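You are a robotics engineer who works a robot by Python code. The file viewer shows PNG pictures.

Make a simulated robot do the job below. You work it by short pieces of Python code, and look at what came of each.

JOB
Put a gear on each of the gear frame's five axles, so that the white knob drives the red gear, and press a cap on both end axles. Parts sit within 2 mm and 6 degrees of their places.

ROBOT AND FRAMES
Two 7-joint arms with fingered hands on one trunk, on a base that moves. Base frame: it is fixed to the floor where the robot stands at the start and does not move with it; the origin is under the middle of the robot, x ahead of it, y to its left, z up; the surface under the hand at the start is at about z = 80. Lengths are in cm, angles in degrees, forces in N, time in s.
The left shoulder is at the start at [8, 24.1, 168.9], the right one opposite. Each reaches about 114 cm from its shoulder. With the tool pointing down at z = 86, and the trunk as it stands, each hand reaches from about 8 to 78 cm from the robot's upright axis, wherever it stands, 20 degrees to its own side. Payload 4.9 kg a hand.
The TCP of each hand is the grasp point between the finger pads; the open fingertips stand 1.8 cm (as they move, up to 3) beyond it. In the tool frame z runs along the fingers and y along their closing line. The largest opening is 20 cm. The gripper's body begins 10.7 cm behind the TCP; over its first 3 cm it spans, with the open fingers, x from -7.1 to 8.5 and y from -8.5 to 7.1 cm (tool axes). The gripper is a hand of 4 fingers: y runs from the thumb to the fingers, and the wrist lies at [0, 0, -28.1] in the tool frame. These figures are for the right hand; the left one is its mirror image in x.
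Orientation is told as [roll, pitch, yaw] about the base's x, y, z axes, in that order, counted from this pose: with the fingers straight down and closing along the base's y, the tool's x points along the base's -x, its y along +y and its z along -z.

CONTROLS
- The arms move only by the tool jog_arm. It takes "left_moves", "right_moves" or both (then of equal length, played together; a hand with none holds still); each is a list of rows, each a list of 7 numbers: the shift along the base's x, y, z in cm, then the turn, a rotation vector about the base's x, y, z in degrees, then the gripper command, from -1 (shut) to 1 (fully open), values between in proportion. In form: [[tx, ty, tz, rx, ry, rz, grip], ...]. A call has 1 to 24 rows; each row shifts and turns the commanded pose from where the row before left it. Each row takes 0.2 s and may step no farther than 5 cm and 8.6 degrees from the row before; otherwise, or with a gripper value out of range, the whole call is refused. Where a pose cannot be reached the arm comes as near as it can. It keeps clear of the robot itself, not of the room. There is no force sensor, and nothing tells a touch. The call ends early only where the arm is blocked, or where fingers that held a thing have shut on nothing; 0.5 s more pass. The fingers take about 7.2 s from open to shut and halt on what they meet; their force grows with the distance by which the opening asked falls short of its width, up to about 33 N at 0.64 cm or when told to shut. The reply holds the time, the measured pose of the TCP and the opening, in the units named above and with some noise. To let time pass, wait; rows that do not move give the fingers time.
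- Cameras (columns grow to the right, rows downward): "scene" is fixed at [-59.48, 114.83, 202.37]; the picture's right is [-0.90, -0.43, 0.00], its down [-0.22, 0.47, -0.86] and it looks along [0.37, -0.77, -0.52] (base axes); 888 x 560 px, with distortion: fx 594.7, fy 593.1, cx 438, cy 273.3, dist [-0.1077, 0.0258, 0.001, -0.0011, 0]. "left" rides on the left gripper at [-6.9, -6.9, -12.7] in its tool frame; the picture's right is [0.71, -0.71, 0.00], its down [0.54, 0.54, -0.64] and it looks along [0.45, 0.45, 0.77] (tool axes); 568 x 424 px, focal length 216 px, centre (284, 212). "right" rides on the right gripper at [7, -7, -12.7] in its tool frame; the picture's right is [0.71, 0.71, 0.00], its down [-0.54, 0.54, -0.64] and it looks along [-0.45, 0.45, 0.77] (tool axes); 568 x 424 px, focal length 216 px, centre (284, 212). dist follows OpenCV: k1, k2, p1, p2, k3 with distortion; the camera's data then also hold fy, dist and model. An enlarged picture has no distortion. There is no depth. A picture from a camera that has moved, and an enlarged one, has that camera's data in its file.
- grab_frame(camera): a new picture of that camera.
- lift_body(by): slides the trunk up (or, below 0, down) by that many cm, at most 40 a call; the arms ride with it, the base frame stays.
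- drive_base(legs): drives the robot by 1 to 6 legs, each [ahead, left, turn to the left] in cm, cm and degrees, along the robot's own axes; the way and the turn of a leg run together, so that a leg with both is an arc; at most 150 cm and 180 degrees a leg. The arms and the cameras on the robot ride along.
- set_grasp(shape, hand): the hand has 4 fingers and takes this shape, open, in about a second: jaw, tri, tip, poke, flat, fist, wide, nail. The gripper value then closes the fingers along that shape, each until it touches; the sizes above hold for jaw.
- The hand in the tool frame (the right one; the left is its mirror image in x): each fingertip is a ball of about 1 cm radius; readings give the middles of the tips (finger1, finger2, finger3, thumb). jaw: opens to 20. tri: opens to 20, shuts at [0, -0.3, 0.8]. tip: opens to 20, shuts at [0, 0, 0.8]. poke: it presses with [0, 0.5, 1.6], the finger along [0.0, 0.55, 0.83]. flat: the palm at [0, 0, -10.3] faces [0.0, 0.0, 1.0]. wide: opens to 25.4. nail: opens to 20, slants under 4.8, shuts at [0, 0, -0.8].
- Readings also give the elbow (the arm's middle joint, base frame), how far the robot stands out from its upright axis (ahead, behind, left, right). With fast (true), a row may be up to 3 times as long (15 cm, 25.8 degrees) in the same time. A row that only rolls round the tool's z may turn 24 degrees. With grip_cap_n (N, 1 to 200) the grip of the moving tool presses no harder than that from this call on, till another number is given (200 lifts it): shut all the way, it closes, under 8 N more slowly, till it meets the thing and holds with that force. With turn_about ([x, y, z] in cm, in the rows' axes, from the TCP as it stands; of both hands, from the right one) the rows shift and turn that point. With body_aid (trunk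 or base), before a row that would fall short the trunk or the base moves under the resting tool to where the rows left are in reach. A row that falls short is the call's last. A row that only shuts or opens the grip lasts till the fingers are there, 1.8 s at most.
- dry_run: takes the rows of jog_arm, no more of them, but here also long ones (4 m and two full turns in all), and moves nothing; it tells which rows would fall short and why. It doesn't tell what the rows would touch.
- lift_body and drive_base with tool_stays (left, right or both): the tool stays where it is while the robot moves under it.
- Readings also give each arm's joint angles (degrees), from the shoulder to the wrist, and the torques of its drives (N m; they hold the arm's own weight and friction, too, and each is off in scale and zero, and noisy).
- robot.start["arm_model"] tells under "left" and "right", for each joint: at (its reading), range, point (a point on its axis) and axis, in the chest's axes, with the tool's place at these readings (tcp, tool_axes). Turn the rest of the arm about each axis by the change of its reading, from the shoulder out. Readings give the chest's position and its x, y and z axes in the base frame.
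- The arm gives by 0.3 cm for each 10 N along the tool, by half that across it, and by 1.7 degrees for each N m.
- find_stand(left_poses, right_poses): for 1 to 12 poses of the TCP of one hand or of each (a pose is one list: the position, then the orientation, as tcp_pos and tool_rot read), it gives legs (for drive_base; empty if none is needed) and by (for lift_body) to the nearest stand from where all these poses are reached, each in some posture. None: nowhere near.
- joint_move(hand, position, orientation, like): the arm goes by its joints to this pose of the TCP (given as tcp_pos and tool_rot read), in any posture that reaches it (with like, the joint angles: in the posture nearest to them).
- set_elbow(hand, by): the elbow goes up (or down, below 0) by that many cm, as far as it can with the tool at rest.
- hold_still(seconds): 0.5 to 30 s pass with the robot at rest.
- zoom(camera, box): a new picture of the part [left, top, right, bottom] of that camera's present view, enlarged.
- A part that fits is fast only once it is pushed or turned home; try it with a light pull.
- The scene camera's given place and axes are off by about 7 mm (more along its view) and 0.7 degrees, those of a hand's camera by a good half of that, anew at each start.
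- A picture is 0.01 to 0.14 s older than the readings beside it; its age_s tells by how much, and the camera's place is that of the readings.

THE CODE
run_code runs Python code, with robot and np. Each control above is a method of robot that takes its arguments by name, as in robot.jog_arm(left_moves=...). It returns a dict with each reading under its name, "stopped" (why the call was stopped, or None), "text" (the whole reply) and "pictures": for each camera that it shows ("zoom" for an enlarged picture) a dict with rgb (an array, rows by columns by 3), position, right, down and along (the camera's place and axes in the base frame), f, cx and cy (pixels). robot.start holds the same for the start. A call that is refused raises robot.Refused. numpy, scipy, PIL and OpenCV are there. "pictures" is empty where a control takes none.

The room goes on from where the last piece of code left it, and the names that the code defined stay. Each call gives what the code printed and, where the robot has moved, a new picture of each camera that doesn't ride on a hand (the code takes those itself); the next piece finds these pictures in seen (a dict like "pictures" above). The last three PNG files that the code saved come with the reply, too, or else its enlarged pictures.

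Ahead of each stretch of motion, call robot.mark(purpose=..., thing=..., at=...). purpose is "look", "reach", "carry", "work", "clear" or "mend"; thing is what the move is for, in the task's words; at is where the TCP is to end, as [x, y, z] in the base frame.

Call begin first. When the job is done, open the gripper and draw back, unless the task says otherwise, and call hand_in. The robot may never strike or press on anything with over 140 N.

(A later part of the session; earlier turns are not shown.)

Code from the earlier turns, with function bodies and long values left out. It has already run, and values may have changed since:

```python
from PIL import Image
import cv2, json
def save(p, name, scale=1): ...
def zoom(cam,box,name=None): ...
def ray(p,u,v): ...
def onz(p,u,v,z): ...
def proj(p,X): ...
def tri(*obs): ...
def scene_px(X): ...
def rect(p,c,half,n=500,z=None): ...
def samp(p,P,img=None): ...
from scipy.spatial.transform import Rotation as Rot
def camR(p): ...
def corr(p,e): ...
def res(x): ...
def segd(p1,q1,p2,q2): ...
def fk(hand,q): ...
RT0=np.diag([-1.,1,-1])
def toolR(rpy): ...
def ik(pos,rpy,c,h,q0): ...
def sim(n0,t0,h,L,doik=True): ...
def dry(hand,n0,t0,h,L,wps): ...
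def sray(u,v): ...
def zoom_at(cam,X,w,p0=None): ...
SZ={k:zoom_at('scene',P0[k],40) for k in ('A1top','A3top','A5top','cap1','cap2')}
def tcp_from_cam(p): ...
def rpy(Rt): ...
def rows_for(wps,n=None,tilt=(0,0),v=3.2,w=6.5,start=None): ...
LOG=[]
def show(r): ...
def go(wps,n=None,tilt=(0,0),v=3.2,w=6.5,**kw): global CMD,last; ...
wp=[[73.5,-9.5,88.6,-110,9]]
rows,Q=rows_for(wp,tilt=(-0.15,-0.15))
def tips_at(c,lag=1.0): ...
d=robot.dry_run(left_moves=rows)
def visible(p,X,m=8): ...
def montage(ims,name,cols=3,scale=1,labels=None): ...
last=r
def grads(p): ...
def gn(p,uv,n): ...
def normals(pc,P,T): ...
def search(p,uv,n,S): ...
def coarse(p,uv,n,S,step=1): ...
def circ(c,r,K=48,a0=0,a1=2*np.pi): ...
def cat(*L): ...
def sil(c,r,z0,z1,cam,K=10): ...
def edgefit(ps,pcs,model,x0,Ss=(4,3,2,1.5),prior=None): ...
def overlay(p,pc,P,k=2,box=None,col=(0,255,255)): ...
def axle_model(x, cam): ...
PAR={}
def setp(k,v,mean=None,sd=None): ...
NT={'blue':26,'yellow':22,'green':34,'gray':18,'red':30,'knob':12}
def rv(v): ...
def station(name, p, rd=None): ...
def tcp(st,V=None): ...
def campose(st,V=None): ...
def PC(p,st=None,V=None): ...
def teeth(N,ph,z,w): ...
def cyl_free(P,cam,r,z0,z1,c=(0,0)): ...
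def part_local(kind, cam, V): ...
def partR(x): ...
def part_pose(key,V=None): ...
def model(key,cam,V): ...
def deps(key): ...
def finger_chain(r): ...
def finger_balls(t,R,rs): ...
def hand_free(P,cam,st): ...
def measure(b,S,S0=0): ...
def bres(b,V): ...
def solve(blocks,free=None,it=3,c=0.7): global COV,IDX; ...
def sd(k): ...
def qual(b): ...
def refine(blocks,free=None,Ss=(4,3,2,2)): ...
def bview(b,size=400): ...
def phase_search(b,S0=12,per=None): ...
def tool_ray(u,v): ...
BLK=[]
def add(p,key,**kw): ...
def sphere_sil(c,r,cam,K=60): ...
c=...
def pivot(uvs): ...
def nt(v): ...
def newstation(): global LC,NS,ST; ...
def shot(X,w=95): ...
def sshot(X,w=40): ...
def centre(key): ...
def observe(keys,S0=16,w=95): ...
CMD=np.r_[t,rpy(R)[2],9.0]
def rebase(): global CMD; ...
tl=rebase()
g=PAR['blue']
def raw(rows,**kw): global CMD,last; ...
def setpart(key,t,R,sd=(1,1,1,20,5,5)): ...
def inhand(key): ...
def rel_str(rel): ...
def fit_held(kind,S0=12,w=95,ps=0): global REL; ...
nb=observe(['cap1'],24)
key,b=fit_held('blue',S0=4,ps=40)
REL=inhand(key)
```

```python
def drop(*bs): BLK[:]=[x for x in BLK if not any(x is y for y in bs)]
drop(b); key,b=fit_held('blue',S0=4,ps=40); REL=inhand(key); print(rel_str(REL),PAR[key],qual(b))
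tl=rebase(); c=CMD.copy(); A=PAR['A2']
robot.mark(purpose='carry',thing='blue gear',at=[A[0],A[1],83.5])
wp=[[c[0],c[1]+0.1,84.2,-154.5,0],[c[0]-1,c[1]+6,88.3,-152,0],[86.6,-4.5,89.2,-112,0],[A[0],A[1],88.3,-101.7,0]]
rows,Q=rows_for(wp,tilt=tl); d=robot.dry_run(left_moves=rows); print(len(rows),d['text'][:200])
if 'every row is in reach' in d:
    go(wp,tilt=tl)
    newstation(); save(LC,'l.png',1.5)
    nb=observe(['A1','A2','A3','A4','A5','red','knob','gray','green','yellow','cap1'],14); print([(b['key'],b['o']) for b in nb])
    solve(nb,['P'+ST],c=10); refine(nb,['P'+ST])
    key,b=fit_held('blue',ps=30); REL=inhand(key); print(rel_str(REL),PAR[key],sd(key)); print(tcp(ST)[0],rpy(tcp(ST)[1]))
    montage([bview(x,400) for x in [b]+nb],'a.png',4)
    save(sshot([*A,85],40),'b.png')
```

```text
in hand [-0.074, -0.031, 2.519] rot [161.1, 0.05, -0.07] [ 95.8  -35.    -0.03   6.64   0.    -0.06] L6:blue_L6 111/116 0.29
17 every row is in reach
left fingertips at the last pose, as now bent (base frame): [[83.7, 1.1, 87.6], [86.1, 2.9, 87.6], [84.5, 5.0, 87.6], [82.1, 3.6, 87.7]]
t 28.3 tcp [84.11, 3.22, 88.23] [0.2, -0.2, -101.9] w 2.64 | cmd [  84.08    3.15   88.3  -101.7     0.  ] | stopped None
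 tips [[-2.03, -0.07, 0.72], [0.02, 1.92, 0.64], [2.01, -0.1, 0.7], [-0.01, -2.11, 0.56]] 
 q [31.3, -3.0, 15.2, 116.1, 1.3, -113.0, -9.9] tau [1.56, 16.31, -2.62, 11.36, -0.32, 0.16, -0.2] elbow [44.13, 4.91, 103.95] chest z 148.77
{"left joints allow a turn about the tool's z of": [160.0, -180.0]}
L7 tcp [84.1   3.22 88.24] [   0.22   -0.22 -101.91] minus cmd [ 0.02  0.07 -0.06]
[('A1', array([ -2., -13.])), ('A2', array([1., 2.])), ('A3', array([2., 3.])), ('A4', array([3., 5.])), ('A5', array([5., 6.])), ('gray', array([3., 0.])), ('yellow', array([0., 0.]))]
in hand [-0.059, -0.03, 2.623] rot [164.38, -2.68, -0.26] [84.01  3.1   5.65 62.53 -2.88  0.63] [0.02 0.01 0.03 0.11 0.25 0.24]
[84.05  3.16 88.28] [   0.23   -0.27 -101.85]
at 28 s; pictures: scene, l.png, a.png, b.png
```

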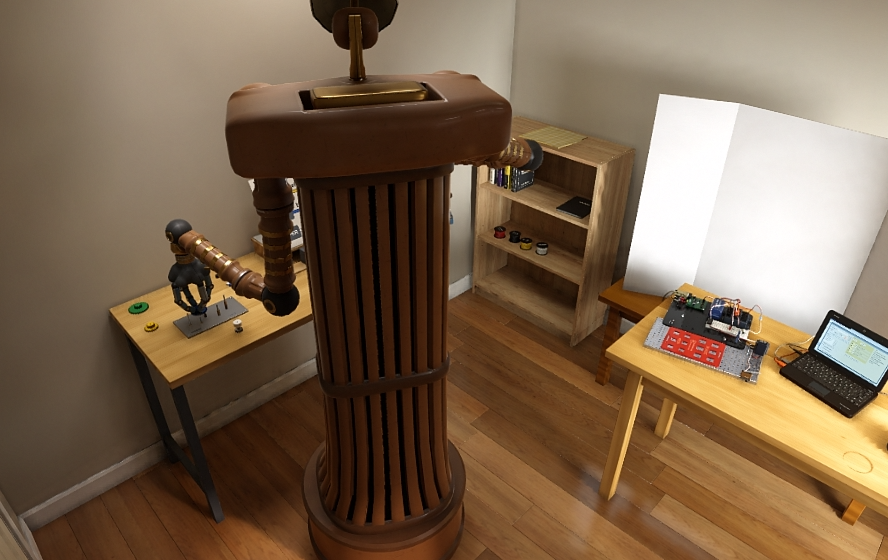

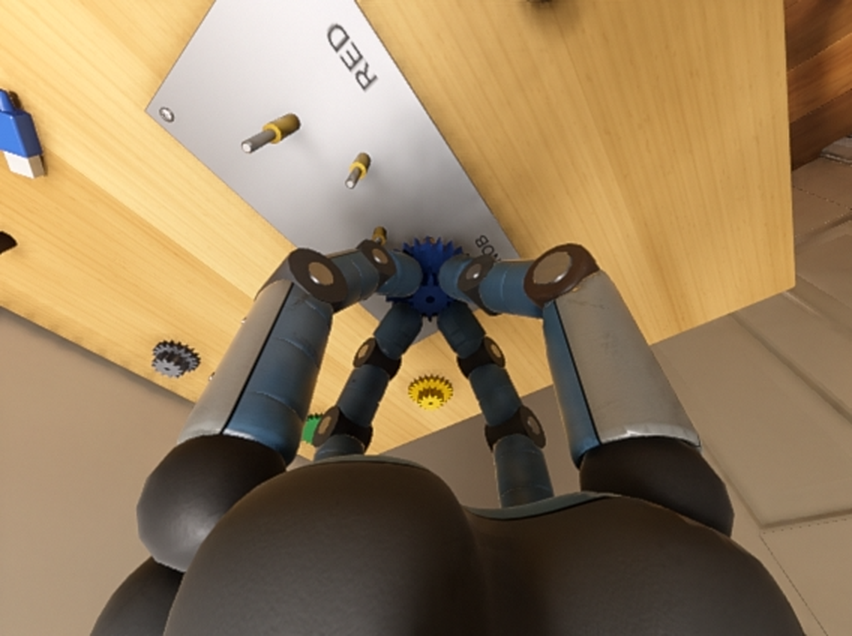

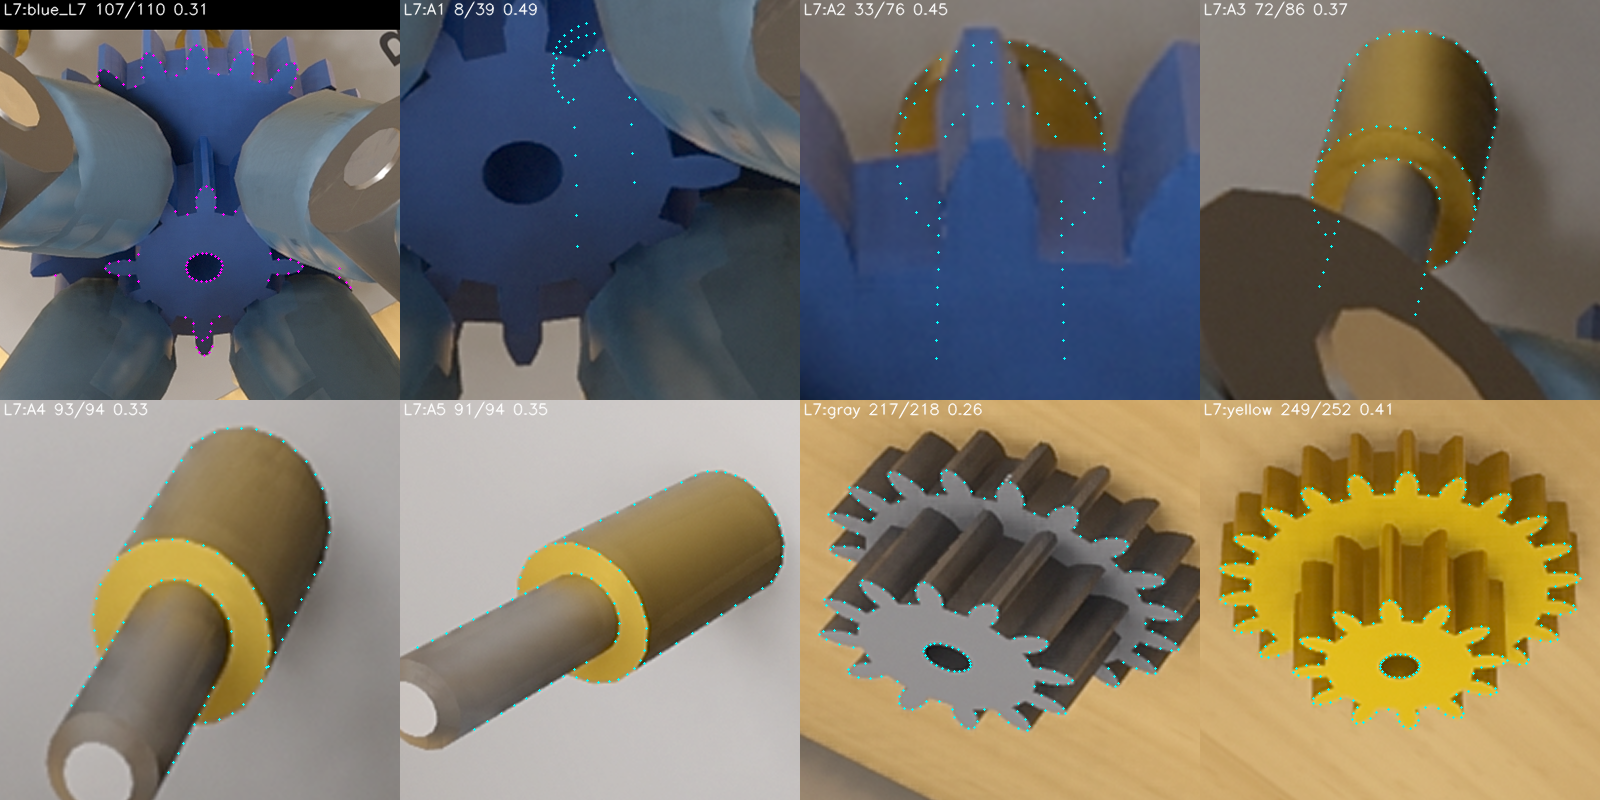

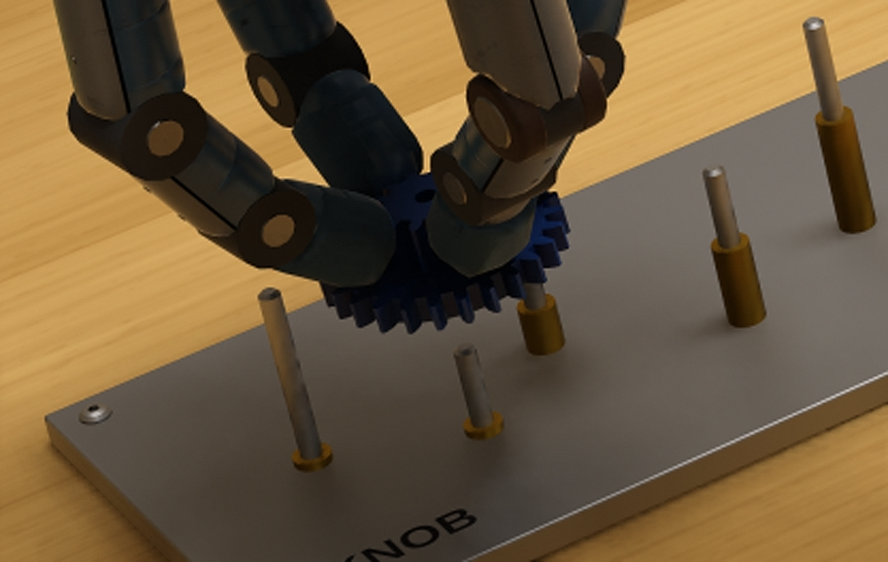

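```python
drop(*[x for x in nb if x['key'] in('A1','A2')])
OCC={}   # station -> parts that can hide others
def occ_cyls(kind):
    if kind=='knob': return [(1.45,0,0.9),(0.7,0.9,2.4),(1.5,2.4,3.8)]
    if kind.startswith('cap'): return [(0.78,0,1.3)]
    return [(NT[kind]*.1+.25,0,0.7),(1.2 if kind=='red' else 1.45,0.7,1.9)]
def mask_for(key,keys):
    poses=[(k.split('_')[0],*part_pose(k)) for k in keys if k!=key]
    def m(P,cam):
        ok=np.ones(len(P),bool)
        for kind,t,R in poses:
            for r,z0,z1 in occ_cyls(kind): ok&=cyl_free((P-t)@R,R.T@(cam-t),r,z0,z1)
        return ok
    return m
_pl0=part_local
def part_local(kind,cam,V):
    P,T,vis=_pl0(kind,cam,V)
    if kind.startswith('cap'): return P,T,vis
    N=NT[kind]; Pb,Tb=teeth(N,0,0,V['WP' if kind=='knob' else 'WW']); j=np.tile(np.arange(8),N); k=np.isin(j,(2,5,6)); Pb,Tb,j=Pb[k],Tb[k],j[k]
    nb_=np.stack([Tb[:,1],-Tb[:,0]],1)*np.where(j==5,-1,1)[:,None]; nb_/=np.linalg.norm(nb_,axis=1,keepdims=True)
    d=cam[:2]-Pb[:,:2]; d/=np.linalg.norm(d,axis=1,keepdims=True); rad=Pb[:,:2]/np.linalg.norm(Pb[:,:2],axis=1,keepdims=True)
    vb=((nb_*d).sum(1)>0.25)&((rad*d).sum(1)>0.45)
    if kind=='knob': vb&=cyl_free(Pb,cam,1.45,2.4,3.8)
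    return np.vstack([P,Pb]),np.vstack([T,Tb]),np.r_[vis,vb]
bs=add(sshot(centre(key),40),key)
refine([b,bs],[key],(5,3,2)); refine(BLK,Ss=(2,2))
for k in ('zt','H','F','Eleft','A2',key,'P'+ST): print(k,PAR[k].round(3).tolist(),'+-',sd(k).round(3).tolist())
REL=inhand(key); print(rel_str(REL))
montage([bview(x,700) for x in (b,bs)],'a.png',2)
# heights of the pins' tips
TOP={}
for k,p,uv in (('A1',SZ['A1top'],(450,276.5)),('A2',SZ['A1top'],(645.5,333.5)),('A3',SZ['A1top'],(699,216)),('A4',SZ['A5top'],(352,432.5)),('A5',SZ['A5top'],(452,284.5))):
    zz=np.linspace(82,88,601); uvs=proj(PC(p),np.c_[np.tile(PAR[k],(601,1)),zz]); dd=np.linalg.norm(uvs-uv,axis=1); TOP[k]=zz[dd.argmin()]; print(k,TOP[k],dd.min())
```

```text
zt [80.006] +- [0.049]
H [0.688, 1.888, 0.252, 1.1] +- [0.004, 0.005, 0.001, 0.003]
F [0.81, 0.178, 1.001, 0.434, 0.249] +- [0.008, 0.006, 0.003, 0.001, 0.001]
Eleft [-0.202, -0.136, -0.974, 0.121, 0.025, -0.166] +- [0.031, 0.049, 0.046, 0.032, 0.055, 0.062]
A2 [84.109, 3.15] +- [0.04, 0.04]
blue_L7 [84.022, 3.089, 5.669, 62.506, -2.87, 0.682] +- [0.04, 0.04, 0.015, 0.135, 0.225, 0.213]
PL7 [-0.035, -0.042, 0.031, -0.033, -0.003, 0.051] +- [0.027, 0.027, 0.024, 0.032, 0.034, 0.029]
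in hand [-0.083, -0.038, 2.598] rot [164.37, -2.7, -0.3]
A1 85.64 1.09293990309843
A2 83.1 0.6497866379673024
A3 84.09 0.31949006403900426
A4 85.13 0.35294122826379287
A5 86.75 0.488407101745621
at 28 s; pictures: a.png
```

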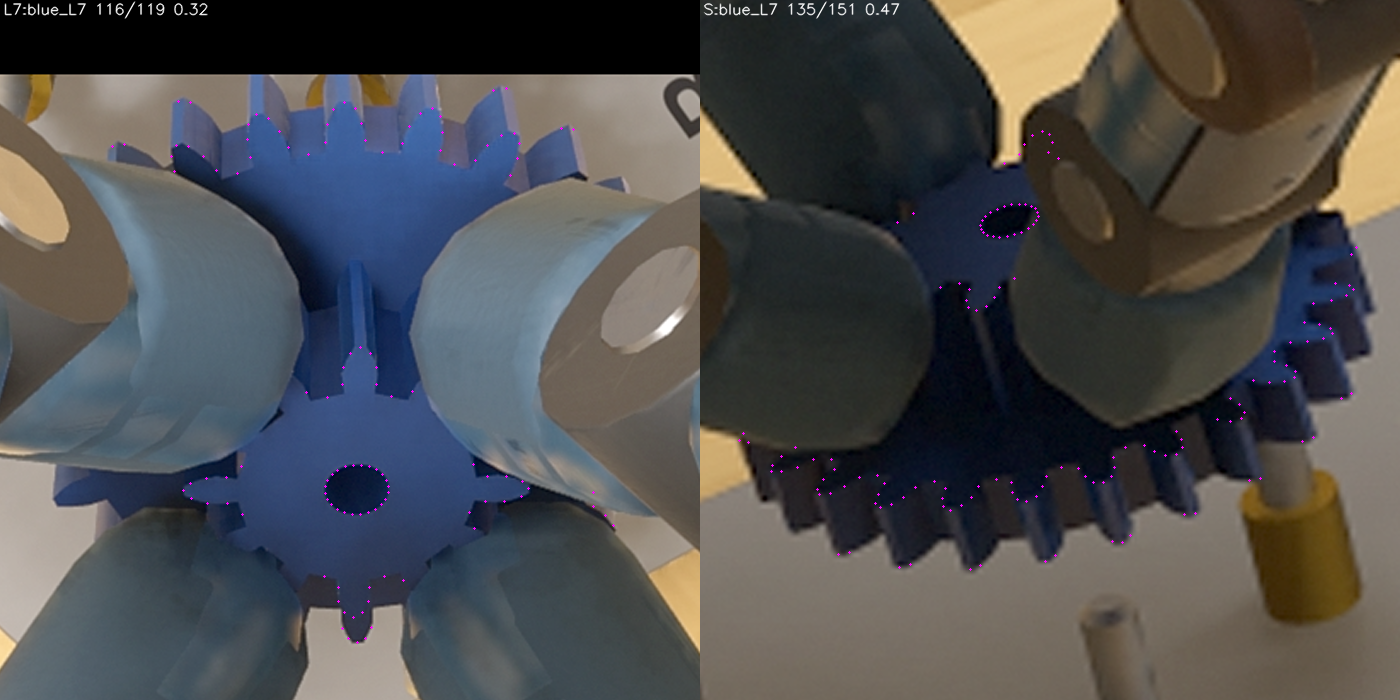

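```python
def prof(n):
    sp=np.minimum(1,np.minimum(np.arange(n)+.8,n-np.arange(n)-.2)/2); return sp/sp.sum()
def move_part(key,target,dyaw=0,n=5,level=1.0,grip=-1,**kw):
    t,R=tcp(ST); tg,Rg=part_pose(key); D=rv([0,0,dyaw])@rv([*(-level*PAR[key][4:]),0])
    dt=np.asarray(target)+D@(t-tg)-t; w=np.degrees(cv2.Rodrigues(D)[0].ravel()); print('shift',dt.round(3).tolist(),'turn',w)
    return raw([[*(dt*s),*(w*s),grip] for s in prof(n)],**kw)
PLACED={}; LOOSE=['red','knob','gray','green','yellow','cap1','cap2']; AX=['A1','A2','A3','A4','A5']
def observe(keys,S0=16,w=95,occ=()):
    out=[]
    for k in keys:
        c=centre(k)
        if not visible(LC,c,4): continue
        m=mask_for(k,list(occ)+list(PLACED.values()))
        pc=PC(LC); P,T,vis=model(k,pc['position'],PAR); uv=proj(pc,P); v2=vis&hand_free(P,pc['position'],ST)&m(P,pc['position'])&((uv[:,1]<300)|(uv[:,0]<70)|(uv[:,0]>520))
        if v2.sum()<0.45*vis.sum() and v2.sum()<70: continue
        b=add(shot(c,w),k,mask=m); measure(b,4,S0); out.append(b)
    return out
def good(b,fr=0.6):
    r=bres(b,PAR); return ((b['w']>0.2)&(abs(r)<1.2)).sum()>=fr*max(b['vis'].sum(),1)
def look_held(kind,ps=0,scene=True,extra=(),S0=14):
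    global key,b,bs,nb,REL
    newstation(); t,R=tcp(ST); key=kind+'_'+ST; setpart(key,t+R@REL[0],R@REL[1])
    nb=observe(AX+LOOSE+list(extra),12,occ=[key])
    if nb:
        solve(nb,['P'+ST],c=5); refine(nb,['P'+ST]); bad=[x for x in nb if not good(x)]; print([qual(x) for x in nb]); drop(*bad); nb=[x for x in nb if good(x)]
    t,R=tcp(ST); setpart(key,t+R@REL[0],R@REL[1])
    cc=centre(key); d=PC(LC)['position']-cc; d[2]=0; cc=cc+(0 if kind.startswith('cap') else 0.6)*d/np.linalg.norm(d)
    b=add(shot(cc,100 if kind=='green' else 95),key)
    if ps: phase_search(b,S0,ps)
    measure(b,5,S0); solve([b],[key],c=10); refine([b],[key],(8,5,3,2,2)); print('hand cam only',PAR[key].round(3).tolist())
    bb=[b]
    if scene: bs=add(sshot(centre(key),40),key,mask=mask_for(key,list(PLACED.values()))); bb.append(bs); refine(bb,[key],(3,2))
    refine(bb+nb,[key,'P'+ST],(2,)); solve(BLK,it=2); REL=inhand(key); t,R=tcp(ST)
    print(key,PAR[key].round(3).tolist(),rel_str(REL),'tcp',t.round(3).tolist(),rpy(R))
    ims=[bview(x,560) for x in bb]
    if scene: ims.append((255*(bs['p']['rgb'][:560,164:724]/255.)**0.7).astype(np.uint8))
    montage(ims,'a.png',len(ims))
def err(ax): print('off axle (cm)',(PAR[key][:2]-PAR[ax]).round(3).tolist(),'bottom z',round(PAR[key][2]+PAR['zt'][0],3),'tilt',PAR[key][4:])
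robot.mark(purpose='carry',thing='blue gear',at=[*PAR['A2'],83.6])
move_part(key,[*PAR['A2'],83.35],n=6)
look_held('blue'); err('A2')
```

```text
shift [0.056, -0.069, -2.323] turn [ 2.87 -0.68  0.  ]
t 29.8 tcp [84.15, 3.06, 86.02] [0.3, 3.0, -101.7] w 2.59 | cmd [  84.14    3.08   85.98 -101.7     0.  ] | stopped None
 tips [[-2.03, -0.07, 0.72], [-0.05, 1.83, 0.73], [2.01, -0.1, 0.7], [-0.01, -2.11, 0.56]] 
 q [30.0, -4.2, 14.0, 114.0, -1.8, -109.1, -8.5] tau [1.76, 15.33, -2.97, 12.64, -0.32, 0.43, -0.23] elbow [43.16, 4.85, 103.99] chest z 148.76
{"left joints allow a turn about the tool's z of": [160.0, -180.0]}
L8 tcp [84.08  3.04 86.02] [   0.28    2.99 -101.72] minus cmd [-0.06 -0.04  0.04]
['L8:A4 93/94 0.49', 'L8:A5 92/94 0.32', 'L8:gray 232/232 0.25', 'L8:yellow 265/268 0.37']
hand cam only [84.089, 3.184, 3.352, 62.452, 1.193, 1.581]
blue_L8 [84.086, 3.184, 3.341, 62.467, 1.241, 1.498] in hand [-0.051, -0.08, 2.64] rot [164.17, -2.04, -1.95] tcp [84.136, 3.086, 85.983] [   0.23    2.95 -101.78]
off axle (cm) [-0.013, 0.04] bottom z 83.344 tilt [1.24 1.5 ]
at 30 s; pictures: scene, a.png
```

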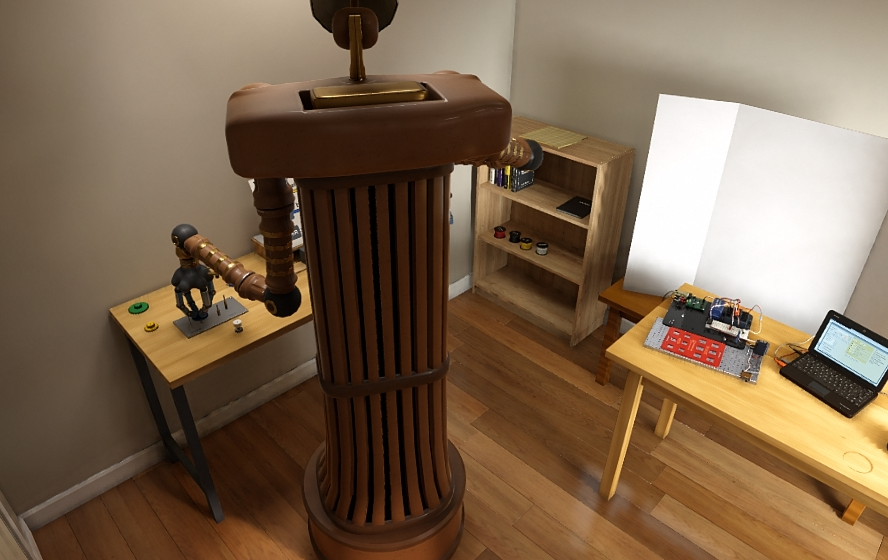

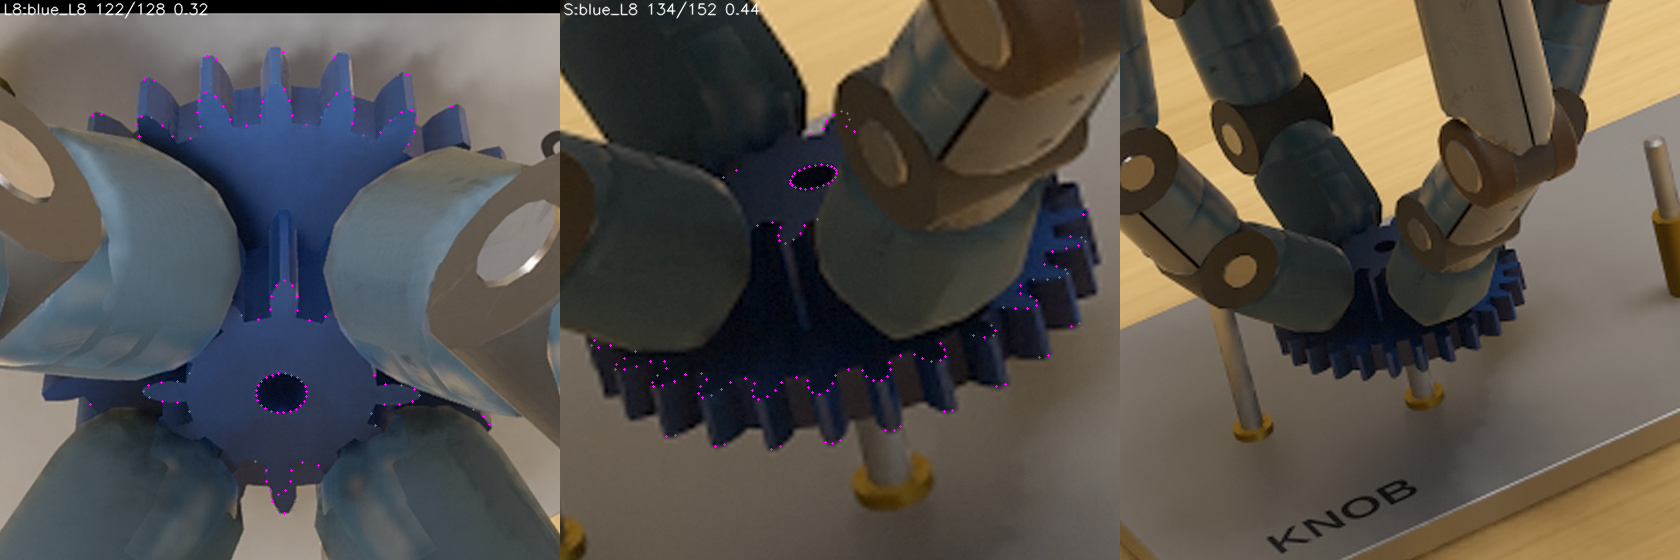

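```python
def insert(ax,zb,level=0.5,dyaw=0,n=6,**kw):
    t,R=tcp(ST); tg,Rg=part_pose(key); D=rv([0,0,dyaw])@rv([*(-level*PAR[key][4:]),0])
    dt=np.r_[PAR[ax],zb]+D@(t-tg)-t; w=np.degrees(cv2.Rodrigues(D)[0].ravel()); print('shift',dt.round(3).tolist(),'turn',w)
    sz=np.r_[0.25,0.45,np.ones(n-3),0.6]; sz/=sz.sum(); sx=np.r_[0.6,0.4,np.zeros(n-2)]
    return raw([[*(dt[:2]*a),dt[2]*s,*(w*a),-1] for a,s in zip(sx,sz)],**kw)
robot.mark(purpose='carry',thing='blue gear',at=[*PAR['A2'],83.6])
insert('A2',82.3,level=0.6)
look_held('blue',S0=20); err('A2')
```

```text
shift [-0.028, -0.005, -1.043] turn [-0.74 -0.9   0.  ]
t 31.1 tcp [84.15, 3.02, 85.13] [1.2, 2.3, -101.7] w 2.59 | cmd [  84.11    3.08   84.93 -101.7     0.  ] | stopped None
 tips [[-2.03, -0.07, 0.72], [-0.05, 1.83, 0.73], [2.01, -0.1, 0.7], [-0.01, -2.11, 0.56]] 
 q [30.2, -5.0, 14.1, 113.4, -0.8, -107.0, -8.3] tau [0.8, 15.26, -2.82, 13.01, -0.22, 0.19, -0.26] elbow [42.59, 5.23, 104.05] chest z 148.77
{"left joints allow a turn about the tool's z of": [160.0, -180.0]}
L9 tcp [84.12  3.06 85.08] [   1.25    2.37 -101.76] minus cmd [ 0.01 -0.01  0.14]
['L9:A4 93/94 0.40', 'L9:A5 92/94 0.29', 'L9:gray 232/232 0.24', 'L9:yellow 266/268 0.38']
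hand cam only [84.082, 3.131, 2.377, 62.495, 0.945, 0.739]
blue_L9 [84.082, 3.125, 2.389, 62.485, 0.993, 0.741] in hand [-0.043, -0.089, 2.635] rot [164.19, -1.52, -2.14] tcp [84.101, 3.055, 85.029] [   1.21    2.34 -101.73]
off axle (cm) [-0.023, -0.015] bottom z 82.393 tilt [0.99 0.74]
at 31 s; pictures: scene, a.png
```

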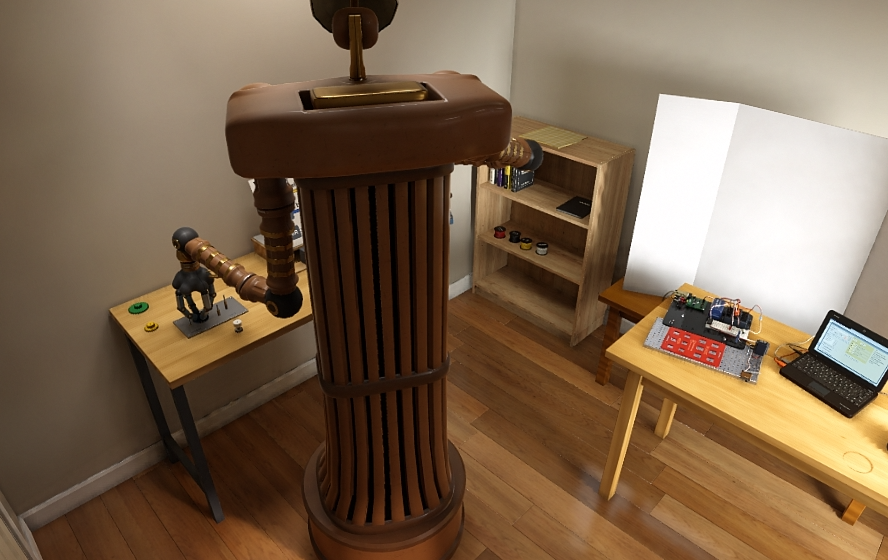

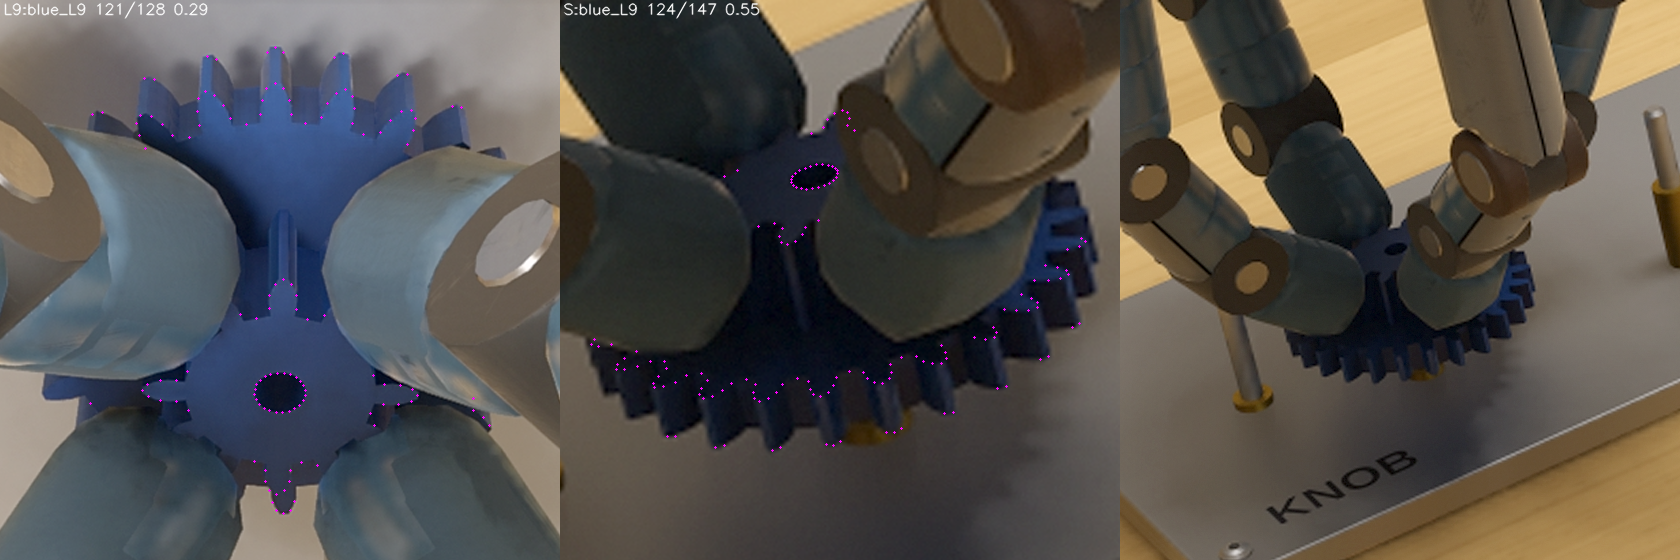

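```python
insert('A2',80.95,level=0.7,n=5)
look_held('blue',S0=20); err('A2')
```

```text
shift [-0.001, 0.047, -1.442] turn [-0.7  -0.52  0.  ]
t 32.6 tcp [84.09, 3.06, 83.71] [1.7, 1.8, -101.7] w 2.6 | cmd [  84.11    3.12   83.49 -101.7     0.  ] | stopped None
 tips [[-2.03, -0.07, 0.72], [0.1, 1.89, 0.65], [2.01, -0.1, 0.7], [-0.01, -2.11, 0.56]] 
 q [30.3, -5.6, 14.3, 111.9, 0.0, -104.6, -8.4] tau [1.06, 15.0, -2.58, 10.89, -0.61, 0.45, -0.21] elbow [42.4, 5.34, 104.06] chest z 148.77
{"left joints allow a turn about the tool's z of": [160.0, -180.0]}
L10 tcp [84.07  3.11 83.63] [   1.63    1.81 -101.7 ] minus cmd [-0.05 -0.01  0.14]
['L10:A4 92/94 0.36', 'L10:A5 92/94 0.26', 'L10:gray 231/232 0.23', 'L10:yellow 263/267 0.36']
hand cam only [84.1, 3.143, 1.001, 63.082, -0.5, 0.393]
blue_L10 [84.098, 3.147, 0.997, 63.086, -0.481, 0.358] in hand [-0.057, -0.089, 2.613] rot [164.81, -2.33, -1.89] tcp [84.107, 3.12, 83.615] [   1.64    1.79 -101.73]
off axle (cm) [-0.002, 0.004] bottom z 81.0 tilt [-0.48  0.36]
at 33 s; pictures: scene, a.png
```

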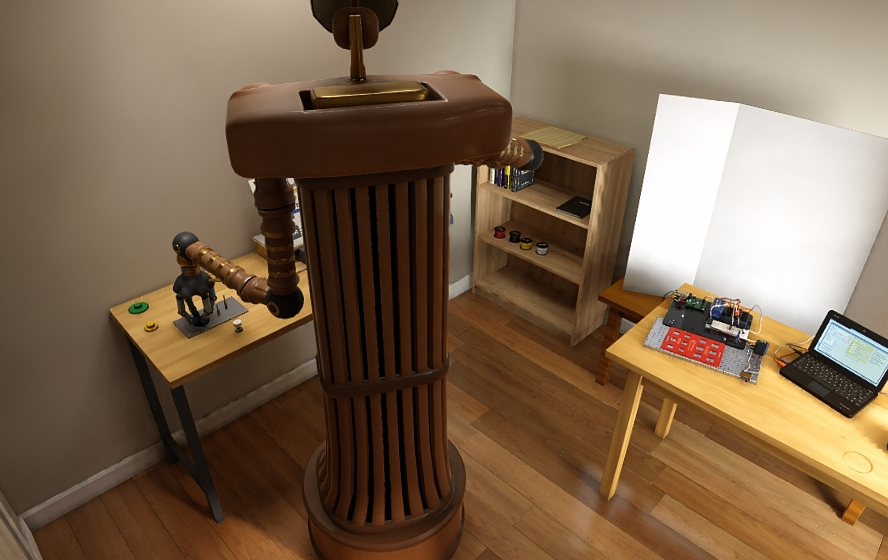

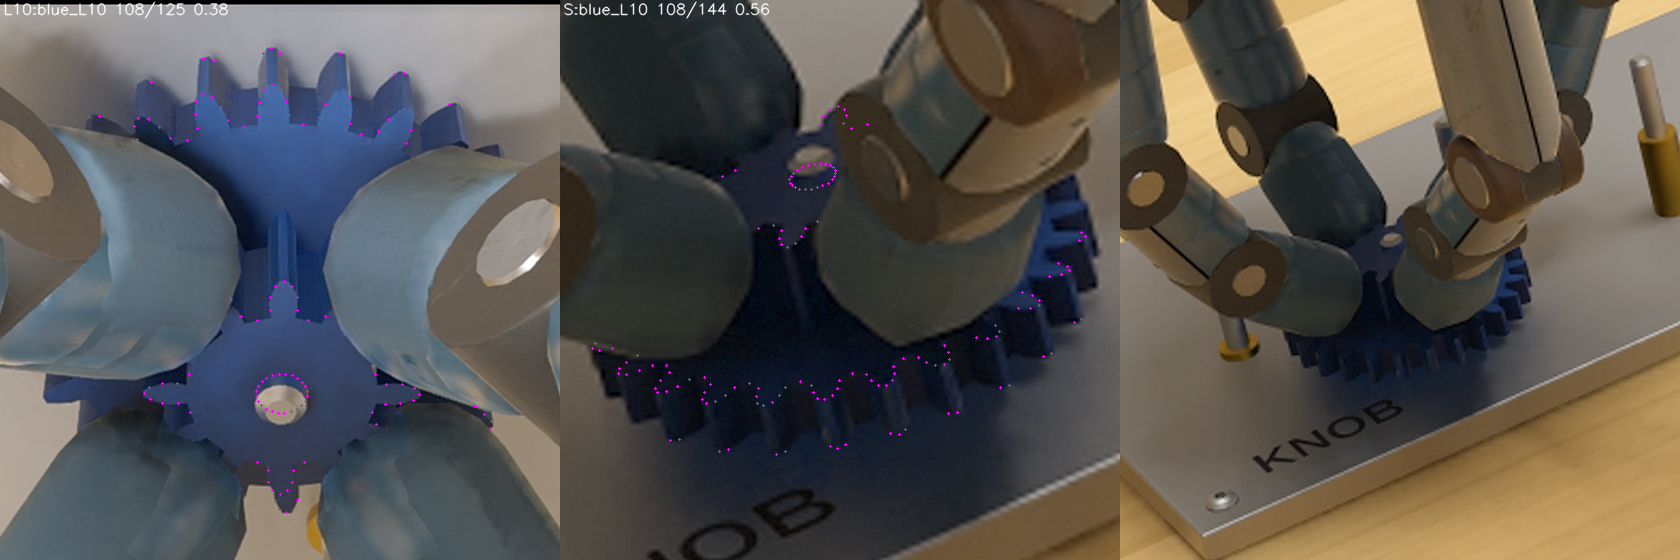

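```python
def place_fit(kind,ax,key0,ps=20,hand=True,Ss=(4,3,2,2),extra_occ=()):
    # a placed gear gets new values at each look, since it may have turned
    k=kind+'_p'+ST; x=PAR[key0]; setp(k,[*PAR[ax],x[2],x[3],0,0],sd=[.02,.02,.3,20,1,1])
    m0=mask_for(k,[v for kk,v in PLACED.items() if kk!=kind]+list(extra_occ)); a=PAR[ax].copy()
    m=lambda P,cam:m0(P,cam)&(np.linalg.norm(P[:,:2]-a,axis=1)>0.4)
    bb=[add(sshot(centre(k),40),k,mask=m)]
    if hand and visible(LC,centre(k),4):
        pc=PC(LC); P,T,vis=model(k,pc['position'],PAR)
        if (vis&hand_free(P,pc['position'],ST)&m(P,pc['position'])&(proj(pc,P)[:,1]<300)).sum()>40: bb.insert(0,add(shot(centre(k),110),k,mask=m))
    if ps: phase_search(bb[0],2,ps)
    refine(bb,[k],Ss); PLACED[kind]=k; print(k,'z',round(PAR[k][2]+PAR['zt'][0],2),'phase',round(PAR[k][3],1),'tilt',PAR[k][4:],[qual(x) for x in bb]); drop(*bb); return bb
def look_free(S0=14):
    global nb
    newstation(); nb=observe(AX+LOOSE,S0)
    solve(nb,['P'+ST],c=5); refine(nb,['P'+ST]); print([qual(x) for x in nb]); drop(*[x for x in nb if not good(x,0.5)]); nb=[x for x in nb if good(x,0.5)]
    solve(BLK,it=2); t,R=tcp(ST); print('tcp',t.round(3).tolist(),rpy(R))
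KB=key; tl=rebase(); c=CMD.copy(); g=PAR['yellow']
robot.mark(purpose='clear',thing='blue gear',at=[c[0],c[1],88.3])
raw([[0,0,0,0,0,0,-0.65]])
robot.mark(purpose='reach',thing='yellow gear',at=[g[0],g[1],82.45])
go([[c[0],c[1],86.5,-101.7,3.5],[c[0]+2,c[1]+1.3,88.6,-101,3.5],[g[0]-4,g[1]-2.7,88,-97,3.5],[g[0],g[1],84.6,-95.5,3.5]],n=14,tilt=tl)
PLACED['blue']=KB; look_free(); print(PAR['yellow'])
bb=place_fit('blue','A2',KB)
montage([bview(x,500) for x in nb+bb],'a.png',3)
```

```text
t 33.6 tcp [84.29, 3.13, 83.54] [1.6, 1.8, -101.6] w 3.37 | cmd [  84.11    3.12   83.62 -101.73    3.5 ] | stopped None
 tips [[-2.42, -0.1, 0.74], [0.14, 2.27, 0.64], [2.21, -0.13, 0.77], [-0.05, -2.53, 0.71]] 
 q [30.4, -5.6, 14.3, 111.9, 0.0, -104.5, -8.4] tau [2.1, 15.08, -2.38, 11.82, -0.42, 0.33, -0.16] elbow [42.4, 5.34, 104.06] chest z 148.76
{"left joints allow a turn about the tool's z of": [160.0, -180.0]}
t 37.3 tcp [98.39, 12.72, 84.33] [0.0, 0.2, -95.2] w 3.61 | cmd [ 98.41  12.89  84.6  -95.5    3.5 ] | stopped None
 tips [[-2.63, 0.14, 0.82], [-0.02, 2.73, 0.8], [2.64, -0.07, 0.84], [-0.03, -2.72, 0.79]] 
 q [39.7, 15.6, 21.6, 89.3, -5.7, -103.7, -19.5] tau [1.12, 25.53, -4.95, 12.48, -0.26, 0.25, -0.22] elbow [58.03, 3.64, 106.81] chest z 148.83
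{"left joints allow a turn about the tool's z of": [160.0, -240.0]}
L11 tcp [98.36 12.81 84.33] [ -0.04   0.16 -95.29] minus cmd [-0.05 -0.08 -0.27]
['L11:green 70/71 0.33', 'L11:yellow 172/183 0.34']
tcp [98.395, 12.832, 84.424] [ -0.01   0.16 -95.3 ]
[ 98.4   12.88  -0.   -50.56  -0.     0.  ]
blue_pL11 z 81.01 phase 63.2 tilt [-0.18  0.04] ['S:blue_pL11 281/286 0.38']
at 37 s; pictures: scene, a.png
```

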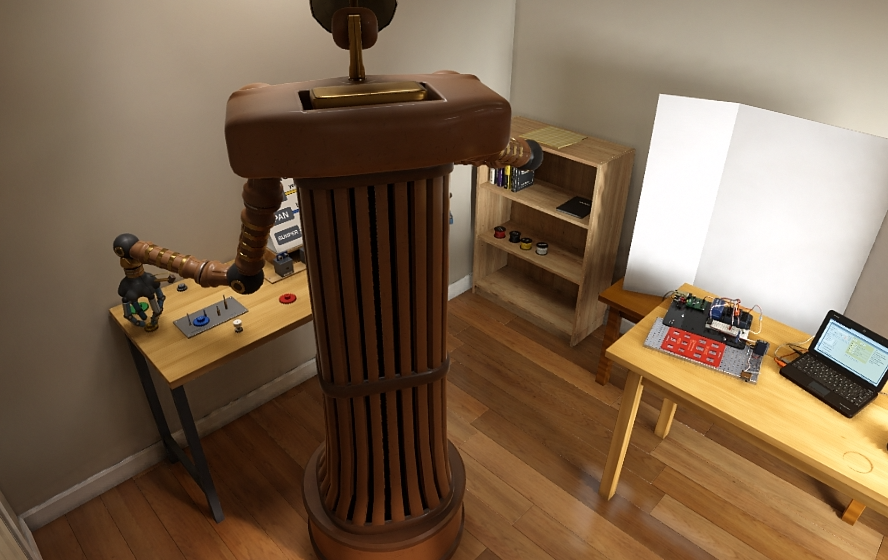

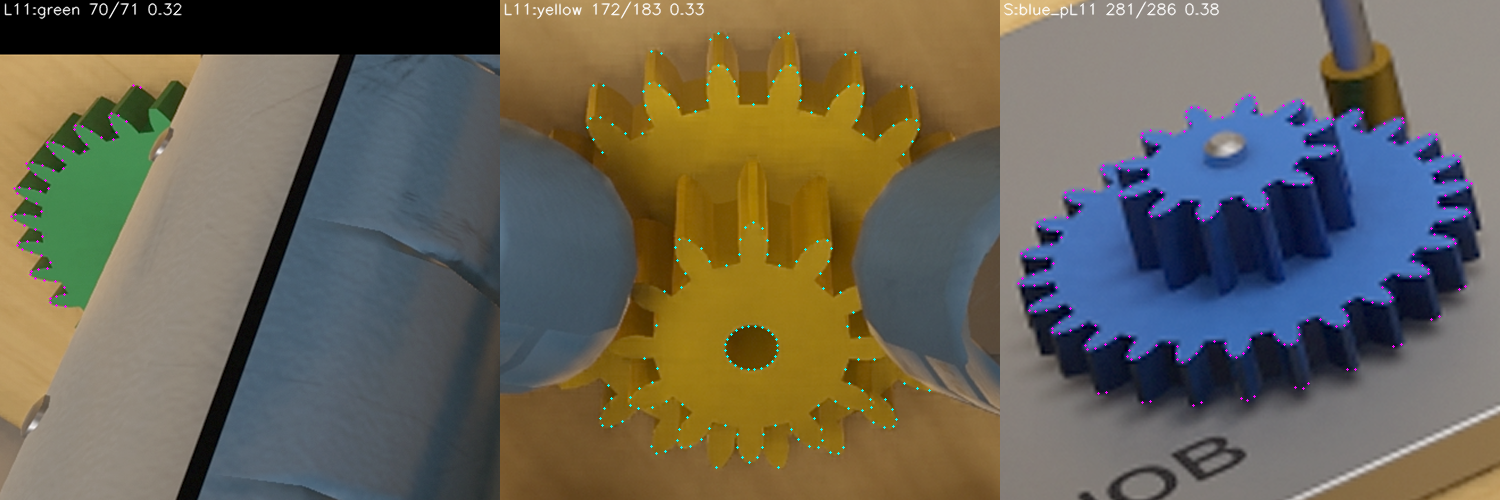

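```python
def descend_grip(kind,z,yaw,cap,n=4,close=True,off=(0,0)):
    global REL
    tl=rebase(); c=CMD.copy(); g=PAR[kind]; d=np.array([g[0]+off[0]-c[0],g[1]+off[1]-c[1],z-c[2]]); o=c[4]/10-1; sx=np.r_[0.6,0.4,np.zeros(n-2)]
    rows=[[d[0]*a,d[1]*a,d[2]*s,tl[0]*a,tl[1]*a,(yaw-c[3])*a,o] for a,s in zip(sx,prof(n))]
    if close: rows.append([0,0,0,0,0,0,-1])
    raw(rows,grip_cap_n=cap)
    R=toolR([0,0,yaw]); tg,Rg=part_pose(kind); REL=(R.T@(tg-[g[0],g[1],z+0.07]),R.T@Rg)
    if close and kind in LOOSE: LOOSE.remove(kind)
robot.mark(purpose='reach',thing='yellow gear',at=[*PAR['yellow'][:2],82.45])
descend_grip('yellow',82.36,-95.6,8)
look_held('yellow',ps=30)
```

```text
t 39.4 tcp [98.38, 12.85, 82.42] [0.2, -0.3, -95.9] w 2.89 | cmd [ 98.4   12.88  82.36 -95.6    0.  ] | stopped None
 tips [[-2.52, -0.13, 0.94], [-0.01, 2.48, 0.91], [2.54, -0.06, 0.79], [-0.02, -2.33, 0.79]] 
 q [39.9, 15.3, 21.8, 87.0, -5.2, -101.0, -20.0] tau [1.23, 24.74, -4.27, 12.57, -0.29, 0.26, -0.25] elbow [58.35, 3.79, 106.62] chest z 148.84
{"left joints allow a turn about the tool's z of": [160.0, -240.0]}
L12 tcp [98.4  12.85 82.43] [  0.15  -0.33 -95.9 ] minus cmd [ 0.   -0.03  0.07]
['L12:green 86/88 0.31']
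hand cam only [98.423, 12.892, 0.02, -50.804, -0.093, 0.018]
yellow_L12 [98.421, 12.883, 0.013, -50.815, -0.104, -0.005] in hand [0.014, 0.008, 2.461] rot [45.07, 0.24, -0.17] tcp [98.405, 12.886, 82.479] [  0.18  -0.34 -95.88]
at 39 s; pictures: scene, a.png
```

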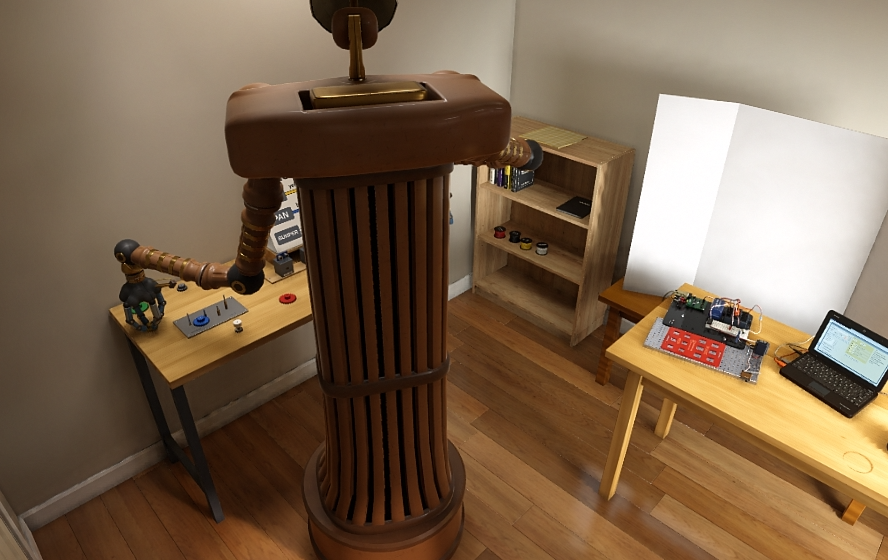

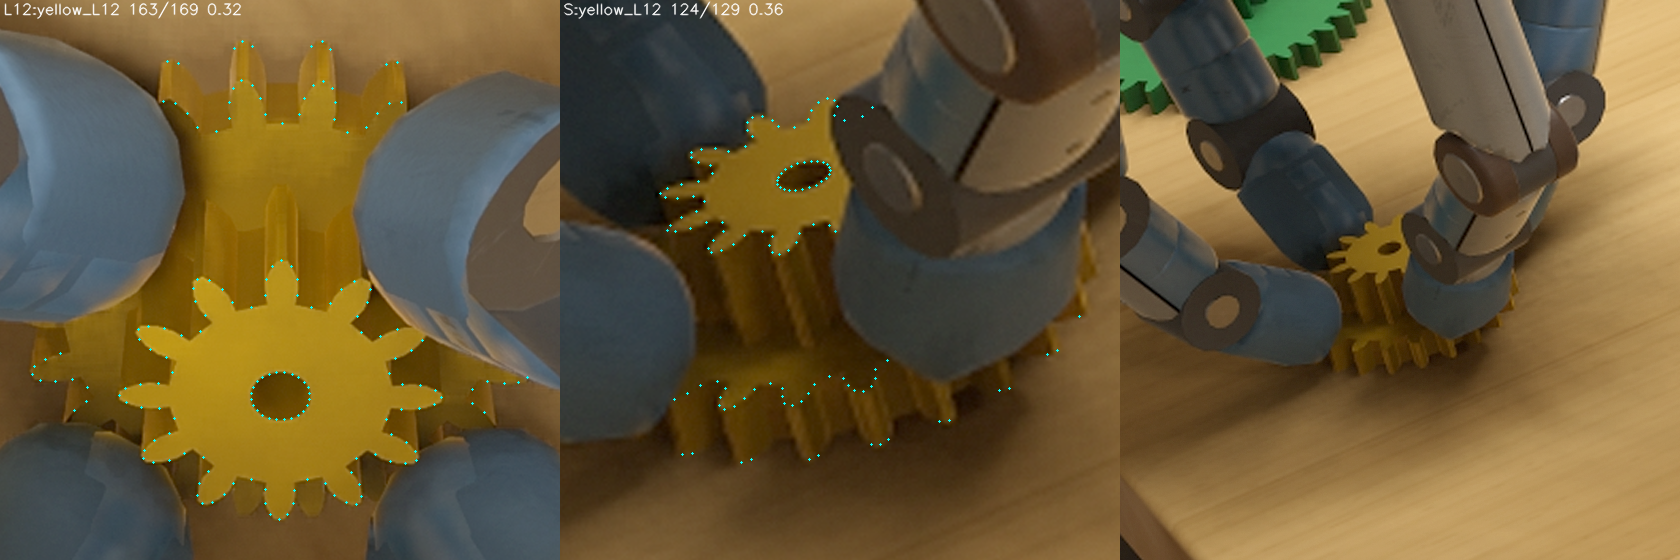

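```python
robot.mark(purpose='carry',thing='yellow gear',at=[*PAR['A3'],84.55])
raw([[0,0,0.07,0,0,0,-1],[0,0,0.07,0,0,0,-1],[0,0,0,0,0,0,-1]])
look_held('yellow')
```

```text
t 40.1 tcp [98.39, 12.89, 82.43] [0.2, -0.3, -95.9] w 2.89 | cmd [ 98.4   12.88  82.5  -95.6    0.  ] | stopped None
 tips [[-2.52, -0.13, 0.94], [-0.01, 2.48, 0.91], [2.54, -0.06, 0.79], [-0.02, -2.33, 0.79]] 
 q [40.0, 15.3, 21.8, 87.0, -5.2, -101.0, -20.1] tau [1.38, 26.4, -4.58, 12.84, -0.3, 0.16, -0.3] elbow [58.35, 3.79, 106.62] chest z 148.83
{"left joints allow a turn about the tool's z of": [160.0, -240.0]}
L13 tcp [98.41 12.89 82.44] [  0.14  -0.34 -95.9 ] minus cmd [ 0.01  0.01 -0.06]
['L13:green 88/89 0.30']
hand cam only [98.423, 12.918, 0.034, -50.811, -0.064, 0.086]
yellow_L13 [98.428, 12.917, 0.021, -50.82, -0.07, 0.068] in hand [0.014, 0.004, 2.457] rot [45.07, 0.27, -0.23] tcp [98.417, 12.918, 82.483] [  0.17  -0.34 -95.89]
at 40 s; pictures: scene, a.png
```

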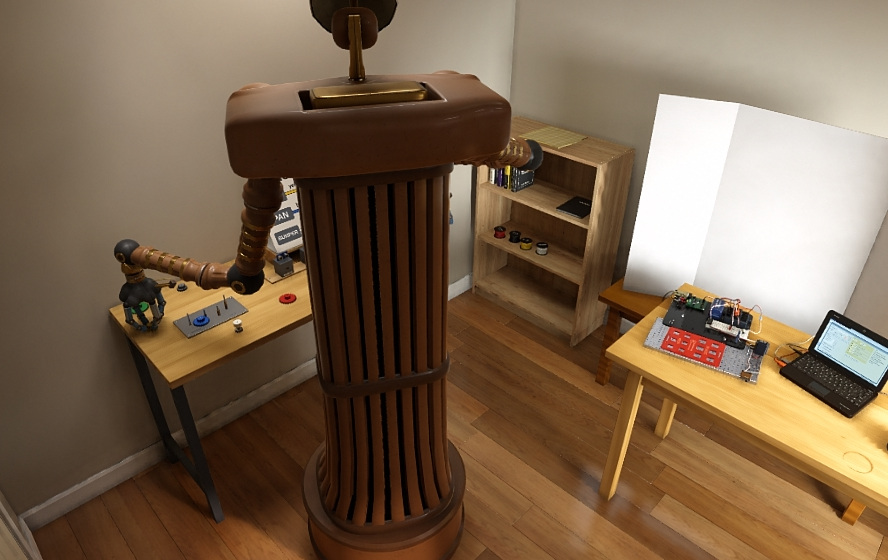

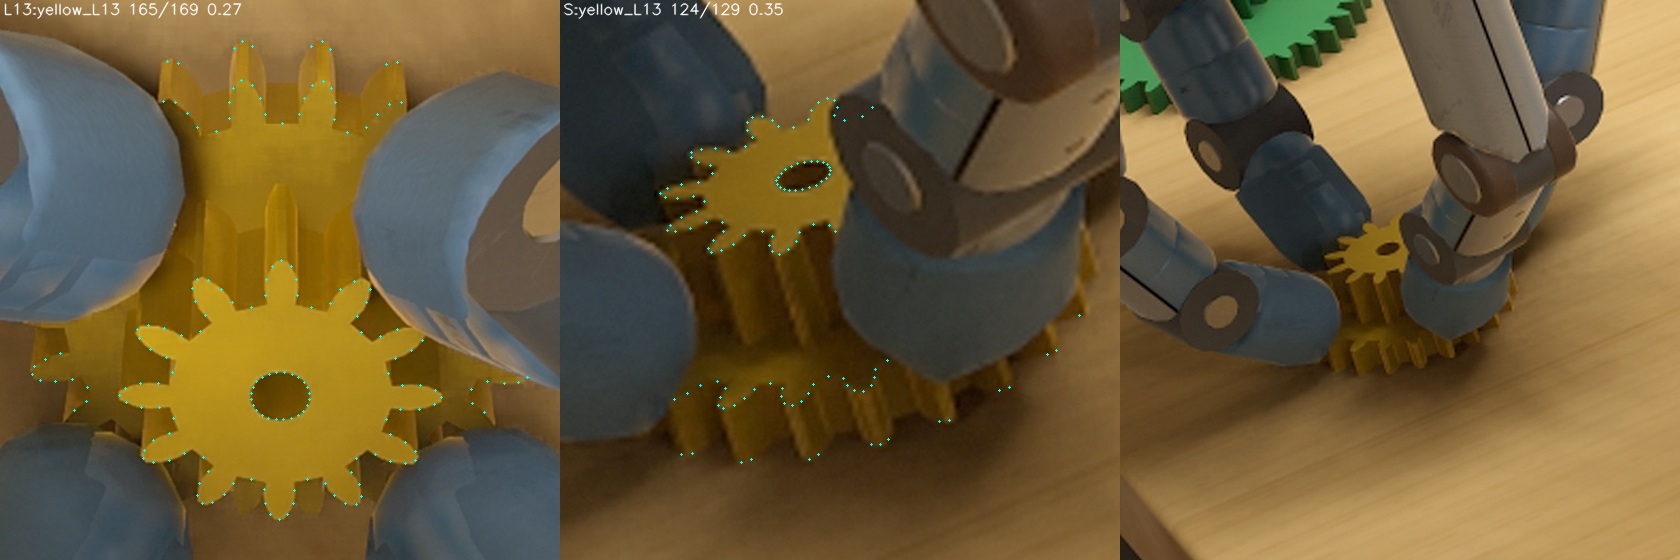

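```python
raw([[0,0,0.08,0,0,0,-1],[0,0,0.08,0,0,0,-1],[0,0,0,0,0,0,-1]],grip_cap_n=13)
look_held('yellow')
```

```text
t 40.9 tcp [98.47, 12.93, 82.67] [0.2, -0.3, -95.8] w 2.98 | cmd [ 98.4   12.88  82.66 -95.6    0.  ] | stopped None
 tips [[-2.62, 0.01, 0.73], [-0.01, 2.48, 0.91], [2.47, -0.07, 0.78], [0.0, -2.28, 0.66]] 
 q [39.9, 15.4, 21.8, 87.2, -5.2, -101.3, -20.0] tau [1.84, 25.82, -4.7, 12.7, -0.3, 0.17, -0.19] elbow [57.87, 3.65, 106.95] chest z 148.83
{"left joints allow a turn about the tool's z of": [160.0, -240.0]}
L14 tcp [98.45 12.93 82.63] [  0.15  -0.35 -95.82] minus cmd [ 0.05  0.04 -0.03]
['L14:green 80/81 0.33']
hand cam only [98.454, 12.853, 0.219, -50.834, 0.053, 0.863]
yellow_L14 [98.474, 12.874, 0.204, -50.841, 0.064, 0.83] in hand [0.019, 0.026, 2.448] rot [45.01, 0.33, -1.0] tcp [98.441, 12.873, 82.656] [  0.17  -0.35 -95.85]
at 41 s; pictures: scene, a.png
```

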